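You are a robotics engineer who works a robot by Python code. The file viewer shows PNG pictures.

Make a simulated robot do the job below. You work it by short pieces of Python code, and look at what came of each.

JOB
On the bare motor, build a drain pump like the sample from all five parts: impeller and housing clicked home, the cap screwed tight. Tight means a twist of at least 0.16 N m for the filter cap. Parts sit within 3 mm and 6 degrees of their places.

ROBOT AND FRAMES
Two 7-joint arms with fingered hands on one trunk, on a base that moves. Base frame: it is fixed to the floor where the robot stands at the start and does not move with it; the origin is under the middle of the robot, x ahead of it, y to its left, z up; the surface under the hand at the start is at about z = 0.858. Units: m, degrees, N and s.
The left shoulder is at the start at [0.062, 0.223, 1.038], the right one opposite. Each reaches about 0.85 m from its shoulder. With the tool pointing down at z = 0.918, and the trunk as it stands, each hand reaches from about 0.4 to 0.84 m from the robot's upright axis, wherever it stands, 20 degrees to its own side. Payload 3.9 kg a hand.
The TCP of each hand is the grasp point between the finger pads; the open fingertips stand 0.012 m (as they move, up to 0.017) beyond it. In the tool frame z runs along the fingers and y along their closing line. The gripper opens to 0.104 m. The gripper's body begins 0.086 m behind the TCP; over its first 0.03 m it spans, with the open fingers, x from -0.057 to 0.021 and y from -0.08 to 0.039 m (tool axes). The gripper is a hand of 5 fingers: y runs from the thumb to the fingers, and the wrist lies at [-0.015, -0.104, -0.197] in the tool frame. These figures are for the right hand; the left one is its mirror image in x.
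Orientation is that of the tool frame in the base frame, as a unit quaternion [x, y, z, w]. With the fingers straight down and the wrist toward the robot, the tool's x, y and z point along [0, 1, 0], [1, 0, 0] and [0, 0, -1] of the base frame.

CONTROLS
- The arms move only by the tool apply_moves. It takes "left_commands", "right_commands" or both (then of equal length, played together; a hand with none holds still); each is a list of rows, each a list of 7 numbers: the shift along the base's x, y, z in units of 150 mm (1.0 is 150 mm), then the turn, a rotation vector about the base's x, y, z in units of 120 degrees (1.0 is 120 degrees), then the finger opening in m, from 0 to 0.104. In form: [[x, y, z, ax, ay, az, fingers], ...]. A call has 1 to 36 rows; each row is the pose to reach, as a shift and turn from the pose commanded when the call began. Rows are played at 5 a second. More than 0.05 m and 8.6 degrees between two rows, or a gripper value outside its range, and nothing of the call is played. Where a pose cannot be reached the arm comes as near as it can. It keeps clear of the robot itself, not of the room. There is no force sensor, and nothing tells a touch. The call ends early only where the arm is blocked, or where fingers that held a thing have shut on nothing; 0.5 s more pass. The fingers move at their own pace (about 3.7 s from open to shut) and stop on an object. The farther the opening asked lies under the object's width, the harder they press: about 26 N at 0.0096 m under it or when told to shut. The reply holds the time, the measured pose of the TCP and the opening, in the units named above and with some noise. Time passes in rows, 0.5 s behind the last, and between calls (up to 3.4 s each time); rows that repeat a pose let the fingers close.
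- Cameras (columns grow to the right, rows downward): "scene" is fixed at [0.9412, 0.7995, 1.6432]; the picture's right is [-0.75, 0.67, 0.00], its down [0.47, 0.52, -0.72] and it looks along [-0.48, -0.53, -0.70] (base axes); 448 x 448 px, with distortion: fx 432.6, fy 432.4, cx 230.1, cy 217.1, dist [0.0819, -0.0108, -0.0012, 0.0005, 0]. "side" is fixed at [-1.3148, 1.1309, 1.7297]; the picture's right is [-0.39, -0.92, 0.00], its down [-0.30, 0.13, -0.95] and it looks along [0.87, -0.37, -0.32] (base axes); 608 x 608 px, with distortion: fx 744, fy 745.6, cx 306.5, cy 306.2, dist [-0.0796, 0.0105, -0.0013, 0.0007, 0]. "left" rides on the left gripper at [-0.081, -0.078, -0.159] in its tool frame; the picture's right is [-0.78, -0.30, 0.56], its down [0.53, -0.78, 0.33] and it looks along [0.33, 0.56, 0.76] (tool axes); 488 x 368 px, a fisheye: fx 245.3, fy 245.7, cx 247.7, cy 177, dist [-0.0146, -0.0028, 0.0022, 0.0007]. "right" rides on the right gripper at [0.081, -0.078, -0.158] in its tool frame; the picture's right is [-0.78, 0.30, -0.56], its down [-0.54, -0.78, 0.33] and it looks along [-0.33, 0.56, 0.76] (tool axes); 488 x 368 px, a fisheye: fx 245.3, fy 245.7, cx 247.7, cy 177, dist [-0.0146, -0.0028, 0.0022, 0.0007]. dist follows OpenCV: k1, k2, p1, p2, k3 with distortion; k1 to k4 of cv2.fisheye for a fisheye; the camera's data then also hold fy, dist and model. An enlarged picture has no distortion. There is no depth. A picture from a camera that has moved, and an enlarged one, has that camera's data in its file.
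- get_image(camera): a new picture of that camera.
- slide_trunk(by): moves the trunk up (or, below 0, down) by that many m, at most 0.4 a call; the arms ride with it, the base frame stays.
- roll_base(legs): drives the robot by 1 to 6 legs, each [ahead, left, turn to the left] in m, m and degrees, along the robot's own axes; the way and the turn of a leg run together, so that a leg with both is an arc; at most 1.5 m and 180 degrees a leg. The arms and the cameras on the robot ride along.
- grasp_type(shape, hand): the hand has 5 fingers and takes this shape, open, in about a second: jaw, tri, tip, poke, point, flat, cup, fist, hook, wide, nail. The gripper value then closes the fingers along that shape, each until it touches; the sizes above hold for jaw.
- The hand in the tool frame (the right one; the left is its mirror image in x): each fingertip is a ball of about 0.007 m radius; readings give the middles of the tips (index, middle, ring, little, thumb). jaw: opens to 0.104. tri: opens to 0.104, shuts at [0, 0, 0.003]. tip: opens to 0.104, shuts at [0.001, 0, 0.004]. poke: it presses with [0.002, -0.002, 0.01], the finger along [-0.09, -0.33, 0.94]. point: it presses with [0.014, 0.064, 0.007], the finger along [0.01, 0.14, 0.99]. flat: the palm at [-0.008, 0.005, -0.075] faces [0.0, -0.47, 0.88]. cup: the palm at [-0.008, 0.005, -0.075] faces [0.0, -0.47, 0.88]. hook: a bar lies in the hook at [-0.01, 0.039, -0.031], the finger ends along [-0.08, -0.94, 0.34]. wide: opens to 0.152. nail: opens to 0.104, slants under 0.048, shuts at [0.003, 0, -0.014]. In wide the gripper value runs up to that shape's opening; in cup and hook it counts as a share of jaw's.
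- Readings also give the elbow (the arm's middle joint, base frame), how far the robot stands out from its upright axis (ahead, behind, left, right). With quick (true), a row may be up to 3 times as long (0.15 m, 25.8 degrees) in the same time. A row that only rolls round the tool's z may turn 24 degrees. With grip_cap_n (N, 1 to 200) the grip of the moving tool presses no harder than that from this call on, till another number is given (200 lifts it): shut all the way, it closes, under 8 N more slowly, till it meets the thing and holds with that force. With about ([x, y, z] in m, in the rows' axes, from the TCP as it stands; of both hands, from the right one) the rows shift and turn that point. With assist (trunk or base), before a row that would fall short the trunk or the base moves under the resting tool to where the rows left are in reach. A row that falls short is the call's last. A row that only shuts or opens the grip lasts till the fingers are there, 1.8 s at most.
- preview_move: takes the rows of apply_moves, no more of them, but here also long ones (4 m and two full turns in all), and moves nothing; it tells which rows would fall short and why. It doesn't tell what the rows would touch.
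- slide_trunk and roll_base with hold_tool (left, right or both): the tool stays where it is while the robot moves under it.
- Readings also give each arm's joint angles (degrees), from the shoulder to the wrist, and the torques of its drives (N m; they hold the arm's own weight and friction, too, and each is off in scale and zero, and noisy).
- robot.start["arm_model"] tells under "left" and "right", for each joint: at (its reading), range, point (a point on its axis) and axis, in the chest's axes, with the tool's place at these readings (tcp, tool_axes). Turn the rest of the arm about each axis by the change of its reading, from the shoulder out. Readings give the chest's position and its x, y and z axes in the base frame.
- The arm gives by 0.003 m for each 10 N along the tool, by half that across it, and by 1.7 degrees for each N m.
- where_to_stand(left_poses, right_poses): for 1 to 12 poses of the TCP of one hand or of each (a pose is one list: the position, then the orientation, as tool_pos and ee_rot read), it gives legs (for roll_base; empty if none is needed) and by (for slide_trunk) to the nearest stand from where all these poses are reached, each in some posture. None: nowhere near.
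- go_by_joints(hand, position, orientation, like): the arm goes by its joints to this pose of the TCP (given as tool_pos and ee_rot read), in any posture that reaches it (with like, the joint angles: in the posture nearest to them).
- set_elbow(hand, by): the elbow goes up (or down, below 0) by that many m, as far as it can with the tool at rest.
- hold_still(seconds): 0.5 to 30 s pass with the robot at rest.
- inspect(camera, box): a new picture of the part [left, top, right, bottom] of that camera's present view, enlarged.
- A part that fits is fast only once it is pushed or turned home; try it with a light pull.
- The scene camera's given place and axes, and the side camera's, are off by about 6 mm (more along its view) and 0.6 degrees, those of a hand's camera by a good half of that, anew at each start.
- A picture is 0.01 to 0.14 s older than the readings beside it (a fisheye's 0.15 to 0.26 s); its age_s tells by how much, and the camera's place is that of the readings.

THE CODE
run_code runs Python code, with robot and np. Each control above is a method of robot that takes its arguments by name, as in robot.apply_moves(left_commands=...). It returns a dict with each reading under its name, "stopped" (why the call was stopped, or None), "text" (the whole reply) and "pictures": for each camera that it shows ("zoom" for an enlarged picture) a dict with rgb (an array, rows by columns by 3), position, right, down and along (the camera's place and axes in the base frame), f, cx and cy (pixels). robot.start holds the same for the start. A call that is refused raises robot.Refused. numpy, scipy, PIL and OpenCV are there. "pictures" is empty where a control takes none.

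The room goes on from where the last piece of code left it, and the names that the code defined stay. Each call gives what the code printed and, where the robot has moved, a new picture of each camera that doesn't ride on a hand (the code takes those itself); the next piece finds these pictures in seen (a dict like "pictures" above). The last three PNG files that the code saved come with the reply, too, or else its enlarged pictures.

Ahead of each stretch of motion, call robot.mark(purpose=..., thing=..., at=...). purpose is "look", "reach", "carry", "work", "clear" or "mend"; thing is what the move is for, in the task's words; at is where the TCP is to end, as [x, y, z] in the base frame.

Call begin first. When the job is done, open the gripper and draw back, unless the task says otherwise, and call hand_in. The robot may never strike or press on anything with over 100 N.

Request:
begin()

```text
The code runs in /workdir/runs/start0.
clock: 0.0
left_tool_pos: [0.3632, 0.3673, 1.1167]
left_ee_rot: [0.706, 0.708, -0.001, 0.002]
left_grip_width: 0.1035
left_shape: jaw
left_fingertips: [[-0.0062, 0.0574, 0.0029], [0.0104, 0.0585, 0.0037], [0.0277, 0.06, -0.0003], [0.0434, 0.0565, -0.019], [-0.0003, -0.0596, 0.001]]
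left_joint angles: [27.7, 110.4, 27.5, 114.8, 109.9, -87.7, 32.7]
left_joint torques: [4.29, 10.65, 5.38, -4.26, -0.41, 0.71, 0.13]
left_elbow: [0.0437, 0.5261, 1.157]
right_tool_pos: [0.4351, 0.0335, 1.1768]
right_ee_rot: [0.707, 0.707, -0.001, 0.0]
right_grip_width: 0.1037
right_shape: jaw
right_fingertips: [[0.0058, 0.058, 0.0025], [-0.0114, 0.0589, 0.0032], [-0.0282, 0.0586, 0.0002], [-0.0433, 0.0569, -0.0186], [0.0, -0.0596, 0.0019]]
right_joint angles: [139.4, 9.6, -72.9, 85.0, -89.6, 107.4, -104.3]
right_joint torques: [13.03, 4.3, 5.37, -5.01, -0.66, -0.28, -0.1]
right_elbow: [0.3126, -0.2612, 1.2475]
trunk travel left (down, up): [-0.164, 0.227]
robot x, y, heading: [0.0038, 0.0015, -0.1]
stands out: [0.512, 0.428, 0.606, 0.325]
chest position: [0.0232, 0.0012, 1.045]
chest axes: [[0.983, -0.0004, -0.1838], [0.0, 1.0, -0.0019], [0.1838, 0.0019, 0.983]]
at 0 s; pictures: scene, side
```

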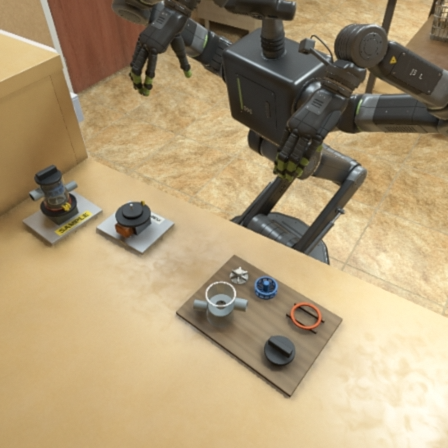

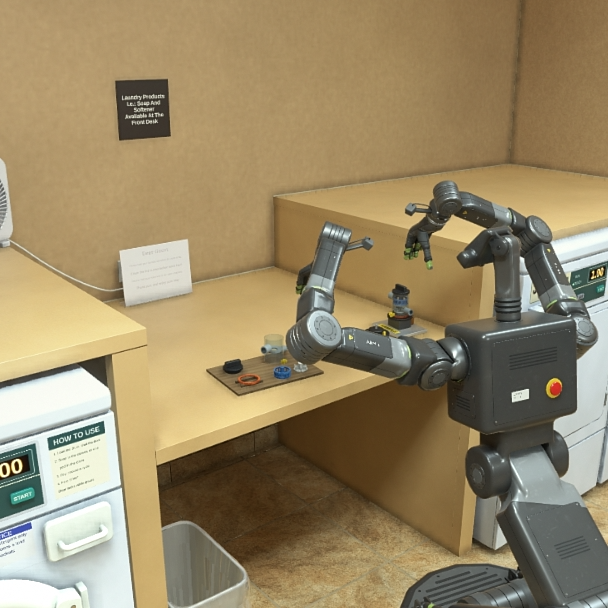

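```python
from PIL import Image
import cv2
def save(p,name,scale=1):
    im=Image.fromarray(np.asarray(p['rgb']).astype(np.uint8))
    if scale!=1: im=im.resize((int(im.width*scale),int(im.height*scale)),Image.LANCZOS)
    im.save(name)
Z={}
def zoom(cam,box,name):
    r=robot.inspect(camera=cam,box=box)
    p=r['pictures']['zoom']; Z[name]=p
    save(p,name+'.png')
    return p
p=zoom('scene',[15,155,115,255],'s_sample')
print({k:(v if k!='rgb' else v.shape) for k,v in p.items()})
zoom('scene',[90,180,180,270],'s_motor')
zoom('scene',[170,235,350,415],'s_board')
print(robot.start.keys())
print(robot.start['arm_model'])
```

```text
{'position': array([0.9412, 0.7995, 1.6432]), 'right': array([-0.7454,  0.6666,  0.    ]), 'down': array([ 0.4651,  0.52  , -0.7164]), 'along': array([-0.4776, -0.534 , -0.6977]), 'f': 1950.2, 'cx': 957.6, 'cy': 277.7, 'age_s': 0.093, 'rgb': (448, 448, 3)}
dict_keys(['stopped', 'text', 'clock', 'left_tool_pos', 'left_ee_rot', 'left_grip_width', 'left_shape', 'left_fingertips', 'left_joint angles', 'left_joint torques', 'left_elbow', 'right_tool_pos', 'right_ee_rot', 'right_grip_width', 'right_shape', 'right_fingertips', 'right_joint angles', 'right_joint torques', 'right_elbow', 'trunk travel left (down, up)', 'robot x, y, heading', 'stands out', 'chest position', 'chest axes', 'pictures', 'arm_model'])
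{'left': {'at': [27.68, 110.36, 27.53, 114.81, 109.94, -87.68, 32.68], 'range': [[-66.0, 170.0], [-23.0, 147.0], [-147.0, 147.0], [2.0, 144.0], [-164.0, 164.0], [-115.0, 115.0], [-172.0, 172.0]], 'point': [[0.039, 0.1516, 0.0008], [0.039, 0.2211, 0.0009], [0.023, 0.3131, 0.0313], [-0.0025, 0.5248, 0.1183], [0.0573, 0.4881, 0.1879], [0.1802, 0.377, 0.3098], [0.2208, 0.3772, 0.2727]], 'axis': [[0.0004, -1.0, -0.0019], [0.8852, -0.0006, 0.4652], [0.1622, -0.9369, -0.3097], [0.7959, 0.3097, -0.5203], [-0.5976, 0.5402, -0.5925], [-0.3631, -0.8412, -0.4008], [-0.7385, -0.0025, 0.6743]], 'slides': [False, False, False, False, False, False, False], 'tcp': [0.3191, 0.3626, 0.1351], 'tool_axes': [[-0.0012, 1.0, 0.0024], [0.9829, 0.0007, 0.184], [0.184, 0.0026, -0.9829]]}, 'right': {'at': [139.41, 9.59, -72.9, 84.97, -89.59, 107.45, -104.25], 'range': [[-66.0, 170.0], [-23.0, 147.0], [-147.0, 147.0], [2.0, 144.0], [-164.0, 164.0], [-115.0, 115.0], [-172.0, 172.0]], 'point': [[0.0391, -0.1555, 0.0002], [0.0391, -0.225, 0.0001], [0.1021, -0.2415, 0.0737], [0.2467, -0.2611, 0.2517], [0.2535, -0.1768, 0.3027], [0.2404, 0.0131, 0.3805], [0.281, 0.0133, 0.3434]], 'axis': [[0.0004, -1.0, -0.0019], [0.7599, 0.0015, -0.65], [0.641, -0.1677, 0.749], [-0.7581, -0.2913, 0.5835], [-0.0636, 0.9235, 0.3783], [-0.6544, 0.2476, -0.7145], [0.7379, 0.0027, -0.6749]], 'slides': [False, False, False, False, False, False, False], 'tcp': [0.3792, 0.0288, 0.2058], 'tool_axes': [[-0.001, 1.0, 0.0028], [0.9831, 0.0005, 0.1831], [0.1831, 0.003, -0.9831]]}}
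at 0 s; pictures: s_sample.png, s_motor.png, s_board.png
```

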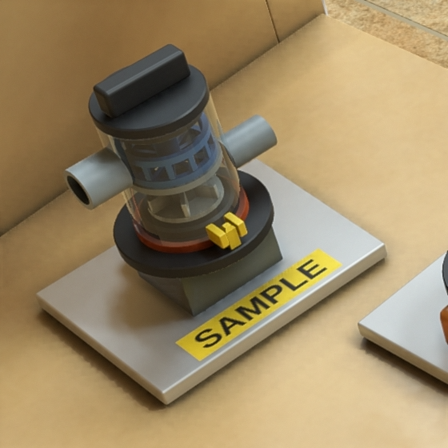

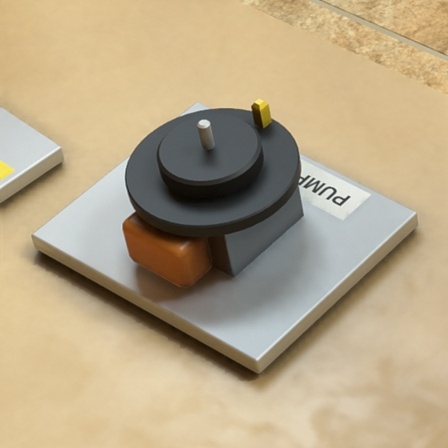

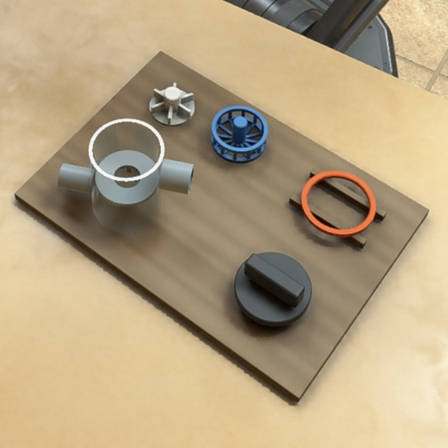

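```python
zoom('side',[105,225,205,325],'d_sheet')
zoom('side',[350,265,450,365],'d_sample')
zoom('side',[205,305,325,425],'d_board')
```

```text
at 0 s; pictures: d_sheet.png, d_sample.png, d_board.png
```

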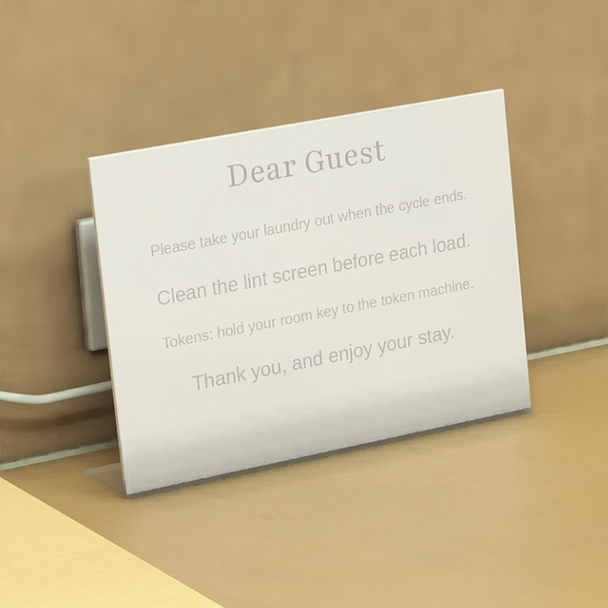

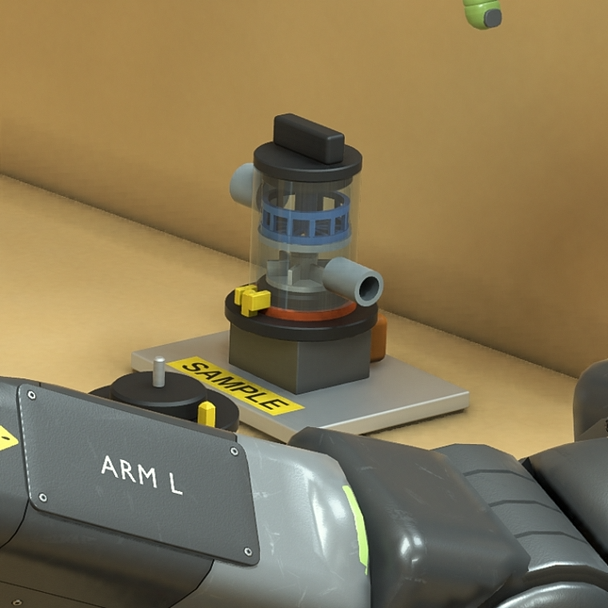

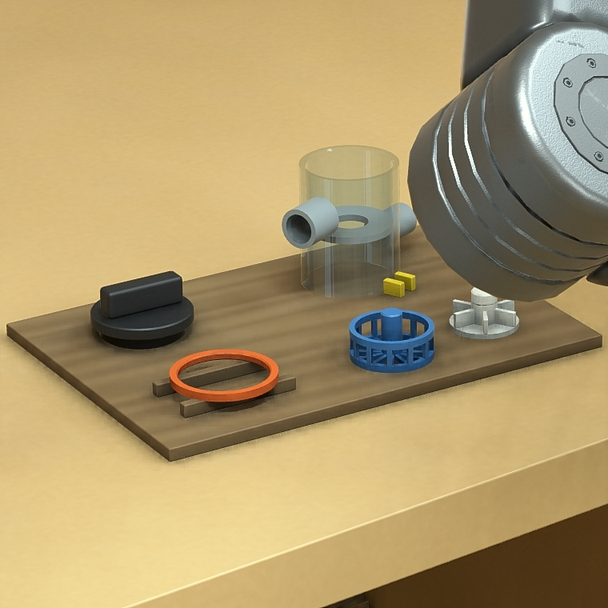

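```python
def img(cam,name,scale=2):
    r=robot.get_image(camera=cam)
    p=r['pictures'][cam]; Z[name]=p
    save(p,name+'.png',scale)
    return p
p=img('left','L0'); print({k:(v if k!='rgb' else v.shape) for k,v in p.items()})
p=img('right','R0'); print({k:(v if k!='rgb' else v.shape) for k,v in p.items()})
```

```text
{'position': array([0.2848, 0.2851, 1.2751]), 'right': array([-0.2957, -0.7773, -0.5553]), 'down': array([-0.7774,  0.5336, -0.333 ]), 'along': array([ 0.5551,  0.3334, -0.762 ]), 'f': 245.3, 'cx': 247.7, 'cy': 177.0, 'fy': 245.7, 'dist': array([-0.0146, -0.0028,  0.0022,  0.0007]), 'model': 'fisheye', 'age_s': 0.233, 'rgb': (368, 488, 3)}
{'position': array([0.3574, 0.1162, 1.3372]), 'right': array([ 0.2977, -0.7752,  0.5572]), 'down': array([-0.7775, -0.5355, -0.3298]), 'along': array([ 0.5541, -0.335 , -0.7621]), 'f': 245.3, 'cx': 247.7, 'cy': 177.0, 'fy': 245.7, 'dist': array([-0.0146, -0.0028,  0.0022,  0.0007]), 'model': 'fisheye', 'age_s': 0.248, 'rgb': (368, 488, 3)}
at 0 s; pictures: L0.png, R0.png
```

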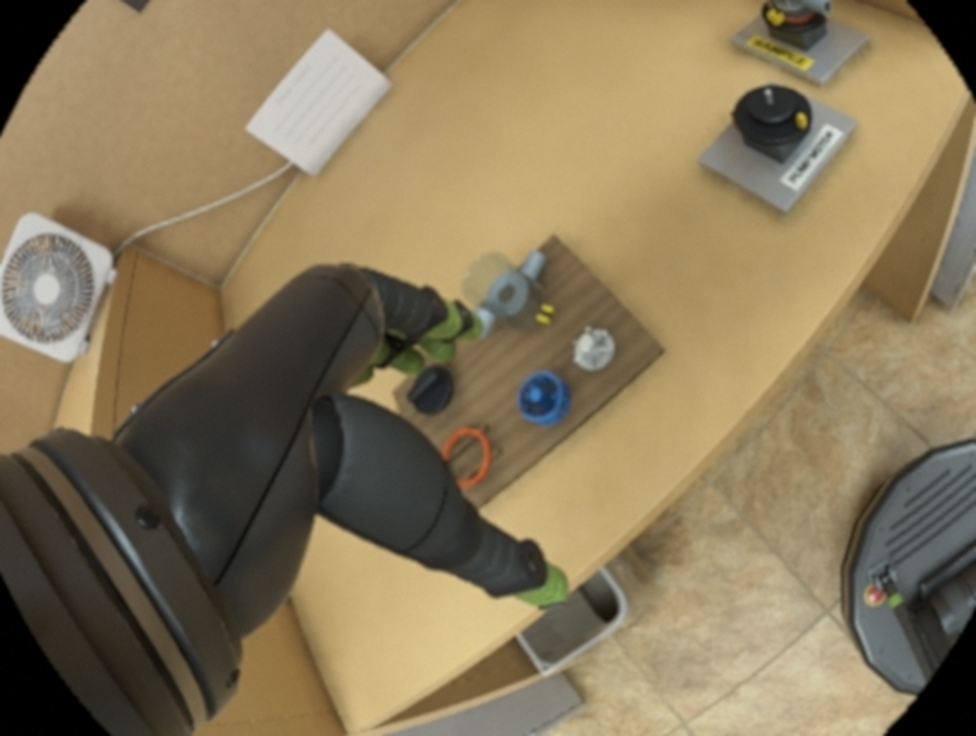

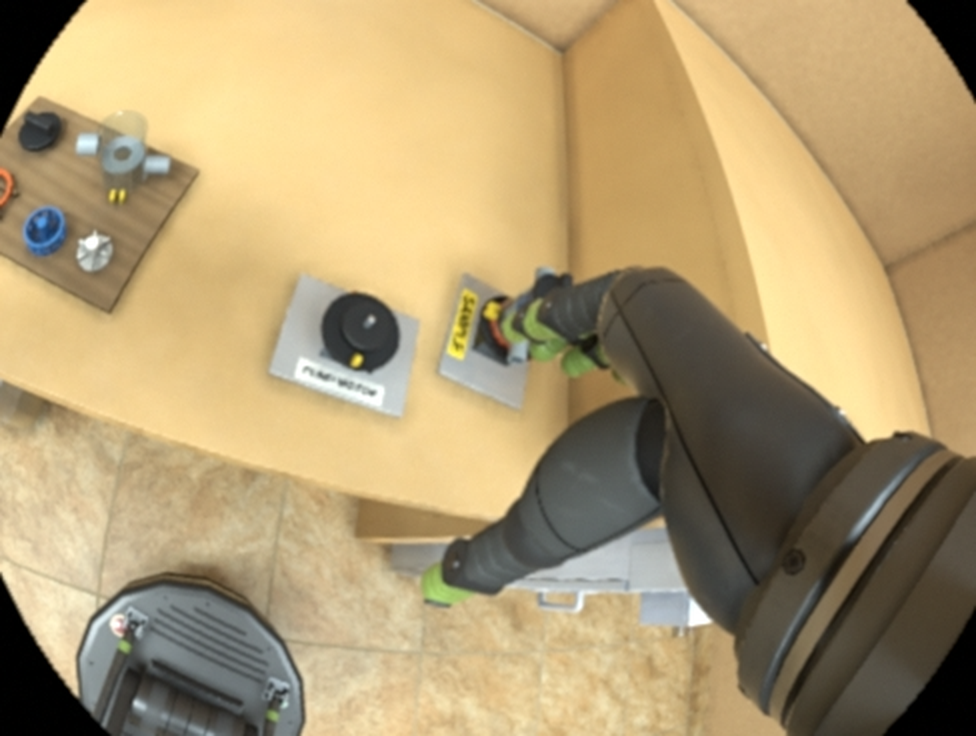

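```python
p=zoom('left',[210,110,340,260],'l_board'); print({k:(v if k!='rgb' else v.shape) for k,v in p.items()})
p=zoom('right',[130,125,220,215],'r_motor'); print({k:(v if k!='rgb' else v.shape) for k,v in p.items()})
p=zoom('right',[0,45,110,160],'r_board'); print({k:(v if k!='rgb' else v.shape) for k,v in p.items()})
```

```text
{'position': array([0.2848, 0.2851, 1.2751]), 'right': array([-0.2957, -0.7773, -0.5553]), 'down': array([-0.7774,  0.5336, -0.333 ]), 'along': array([ 0.5551,  0.3334, -0.762 ]), 'f': 731.7, 'cx': 151.5, 'cy': 215.9, 'age_s': 0.233, 'rgb': (488, 488, 3)}
{'position': array([0.3574, 0.1162, 1.3372]), 'right': array([ 0.2977, -0.7752,  0.5572]), 'down': array([-0.7775, -0.5355, -0.3298]), 'along': array([ 0.5541, -0.335 , -0.7621]), 'f': 1167.0, 'cx': 620.4, 'cy': 281.7, 'age_s': 0.248, 'rgb': (488, 488, 3)}
{'position': array([0.3574, 0.1162, 1.3372]), 'right': array([ 0.2977, -0.7752,  0.5572]), 'down': array([-0.7775, -0.5355, -0.3298]), 'along': array([ 0.5541, -0.335 , -0.7621]), 'f': 236.2, 'cx': 506.3, 'cy': 506.3, 'age_s': 0.248, 'rgb': (488, 488, 3)}
at 0 s; pictures: l_board.png, r_motor.png, r_board.png
```

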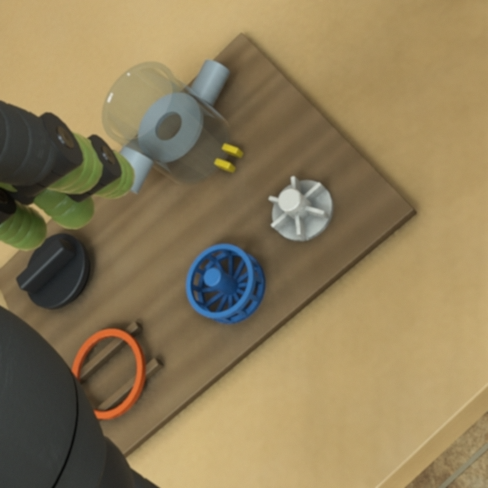

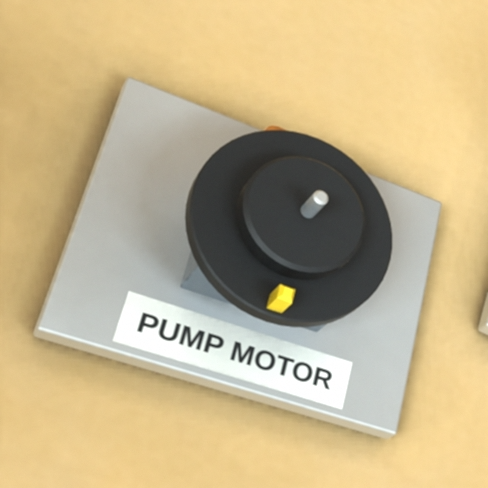

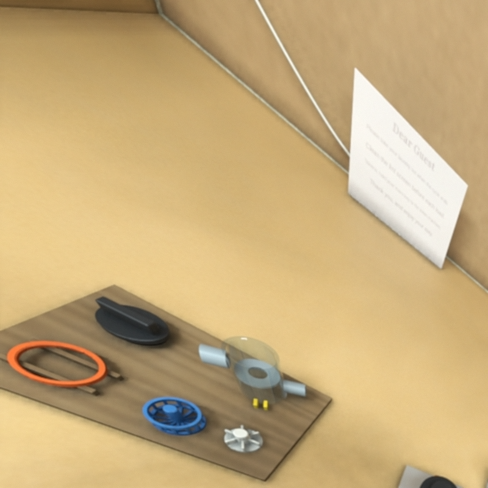

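```python
def zoom(cam,box,name,scale=2):
    r=robot.inspect(camera=cam,box=[int(v) for v in box])
    p=r['pictures']['zoom']; Z[name]=p; p['cam']=cam
    save(p,name+'.png',scale)
    return p
zoom('scene',[22,160,92,230],'s_sample2')
zoom('side',[370,278,430,338],'d_sample2',1.5)
zoom('scene',[100,190,170,260],'s_motor2')
```

```text
at 0 s; pictures: s_sample2.png, d_sample2.png, s_motor2.png
```

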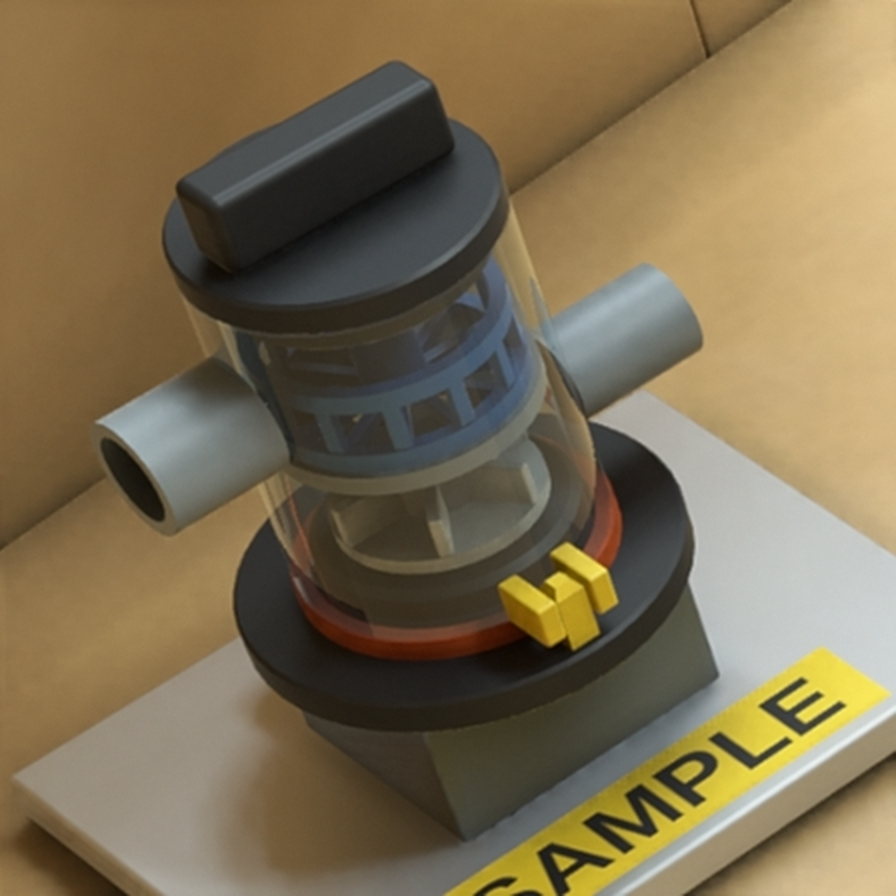

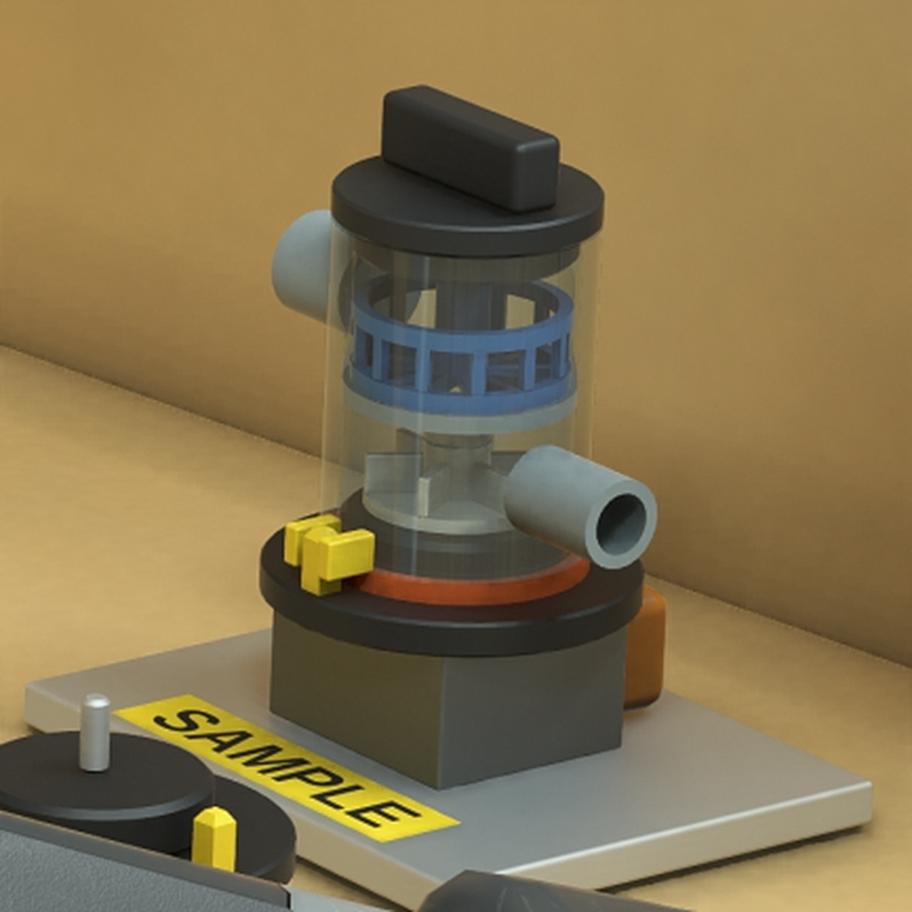

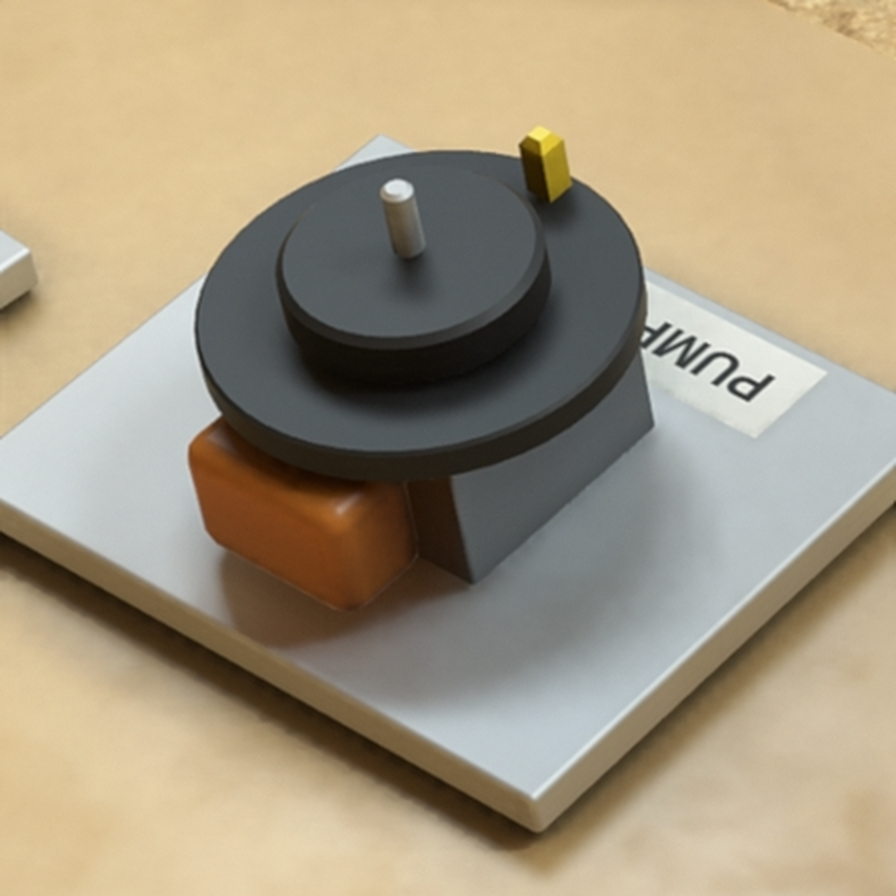

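```python
zoom('scene',[218,250,288,320],'s_imp')
zoom('scene',[185,265,255,335],'s_house')
zoom('scene',[255,295,335,375],'s_ringcap')
```

```text
at 0 s; pictures: s_imp.png, s_house.png, s_ringcap.png
```

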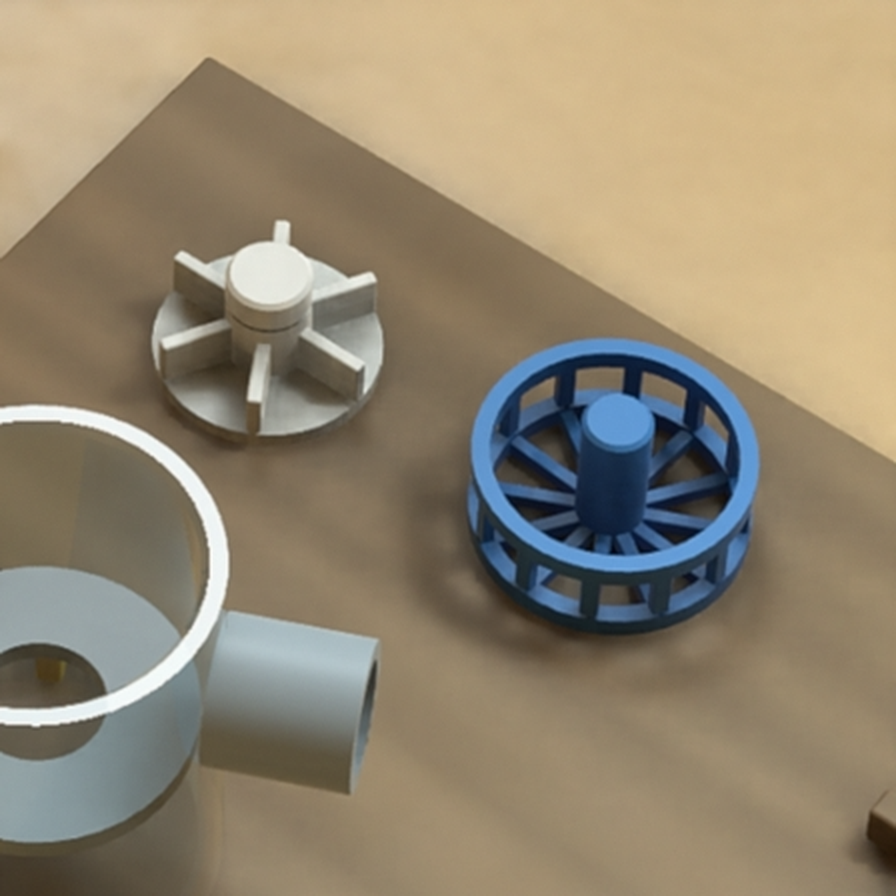

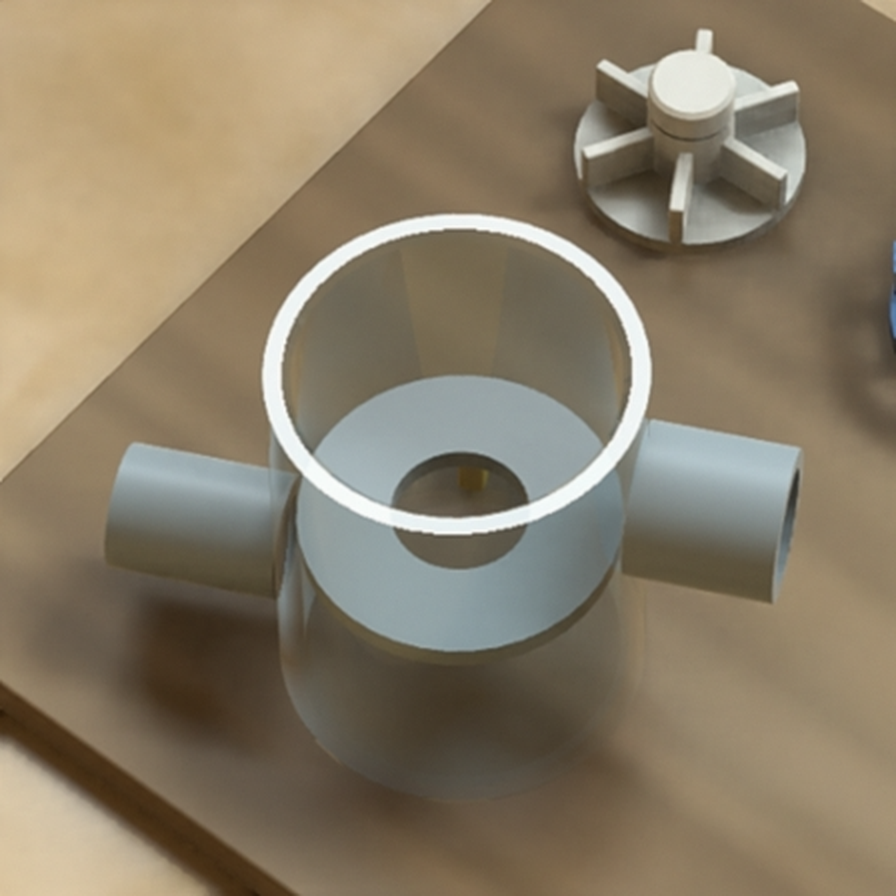

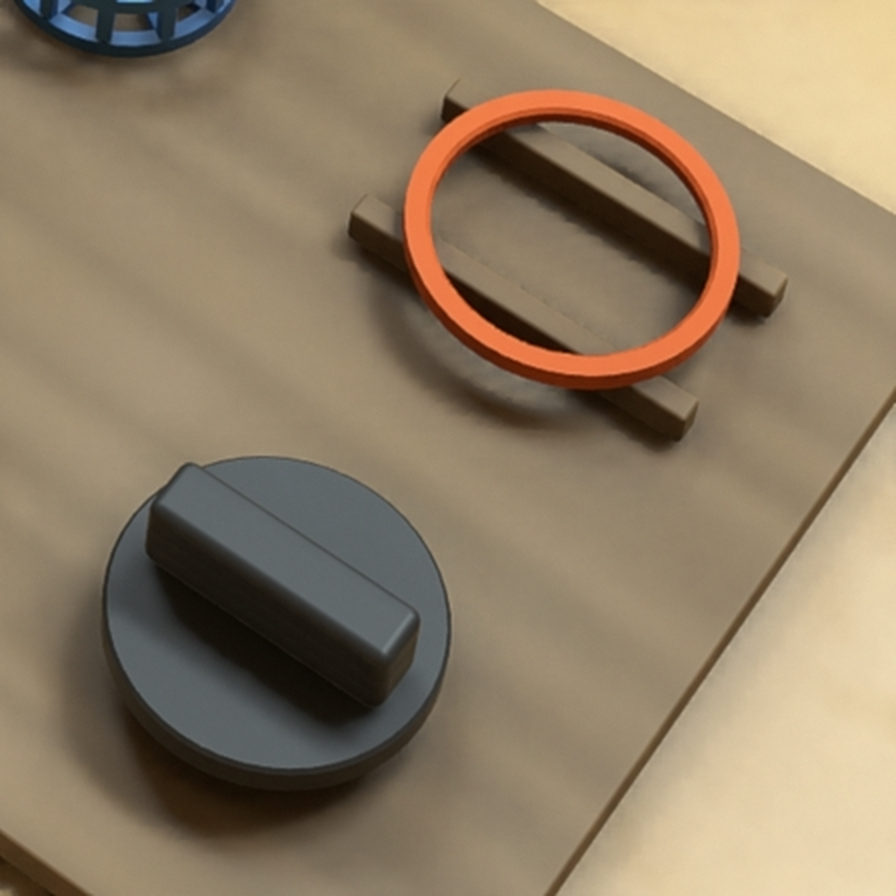

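```python
zoom('side',[255,328,315,388],'d_house',1.5)
zoom('side',[212,345,272,405],'d_ringcap',1.5)
zoom('left',[250,145,330,225],'l_imp',2)
```

```text
at 0 s; pictures: d_house.png, d_ringcap.png, l_imp.png
```

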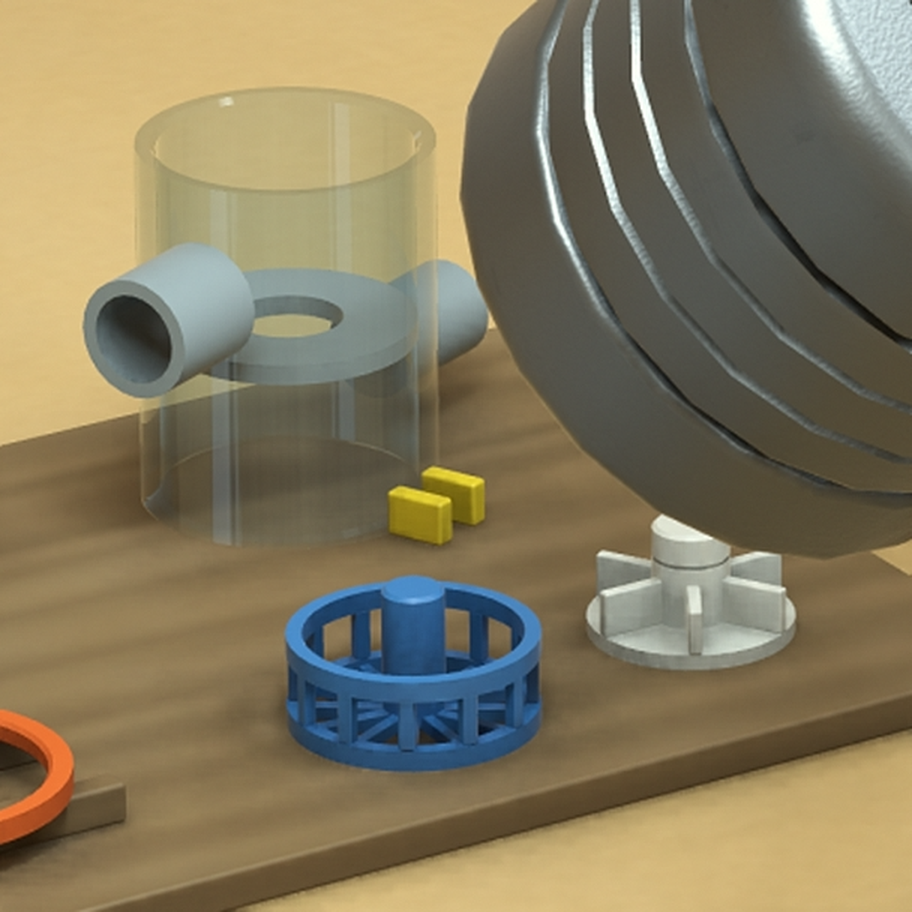

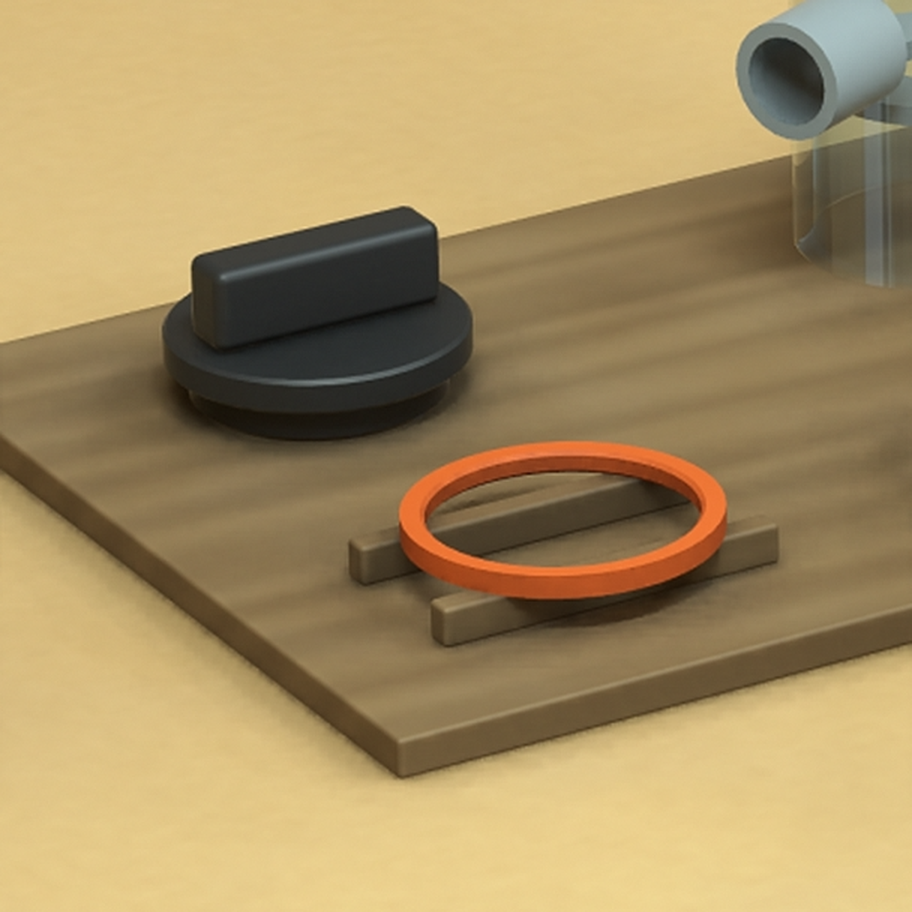

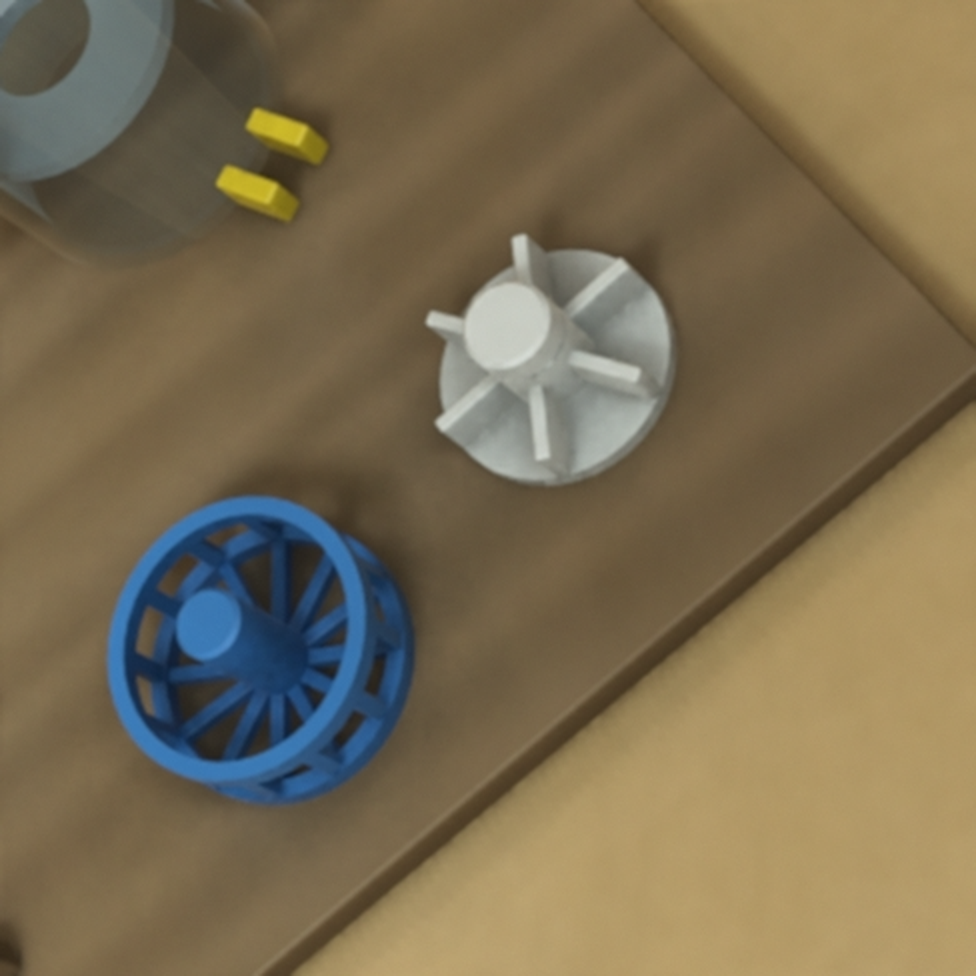

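```python
zoom('scene',[260,130,330,200],'s_lh')
zoom('scene',[120,35,200,115],'s_rh')
zoom('side',[390,220,450,280],'d_rh',1.5)
```

```text
at 0 s; pictures: s_lh.png, s_rh.png, d_rh.png
```

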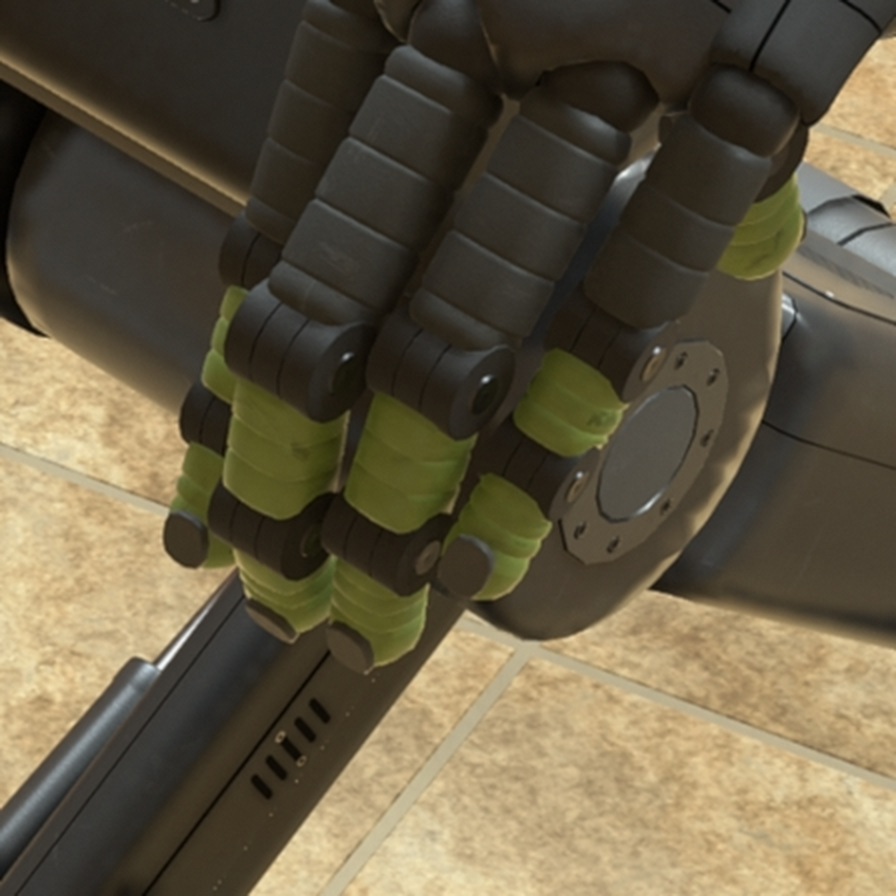

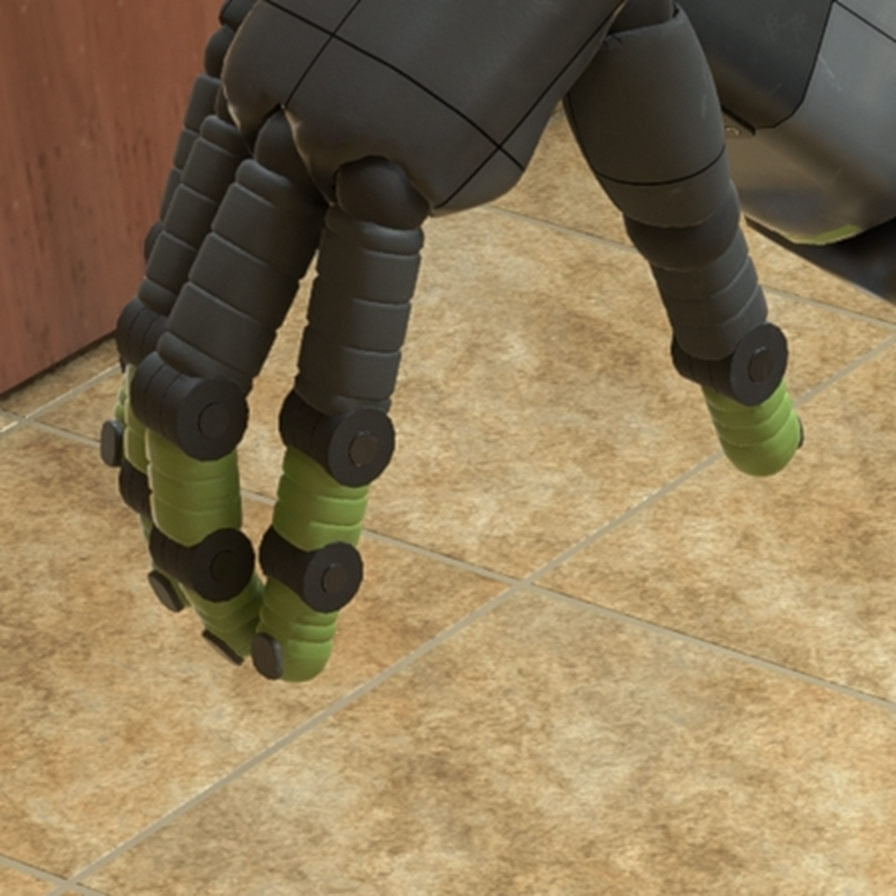

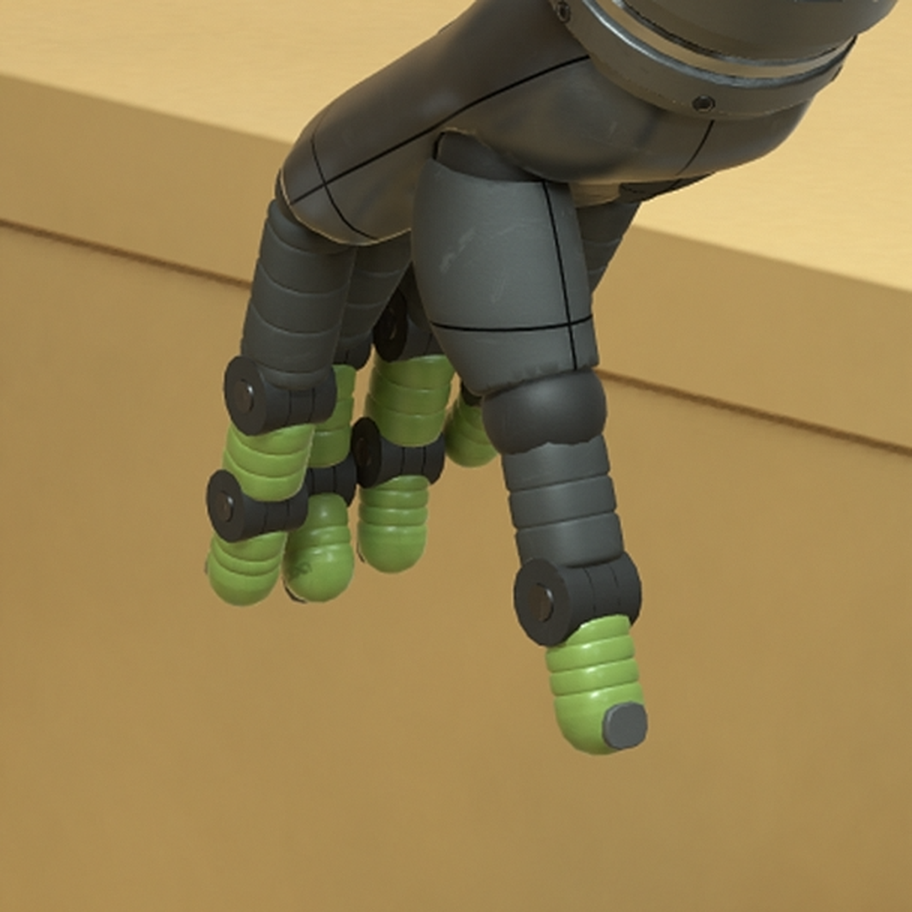

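```python
zoom('left',[350,35,430,110],'l_motor')
zoom('right',[30,75,105,160],'r_board2')
zoom('right',[215,130,285,210],'r_sample')
for n in ['l_motor','r_board2','r_sample']: print(n,Z[n]['f'],Z[n]['cx'],Z[n]['cy'])
```

```text
l_motor 743.0 -340.0 676.8
r_board2 669.3 931.6 488.2
r_sample 1472.8 229.2 287.2
at 0 s; pictures: l_motor.png, r_board2.png, r_sample.png
```

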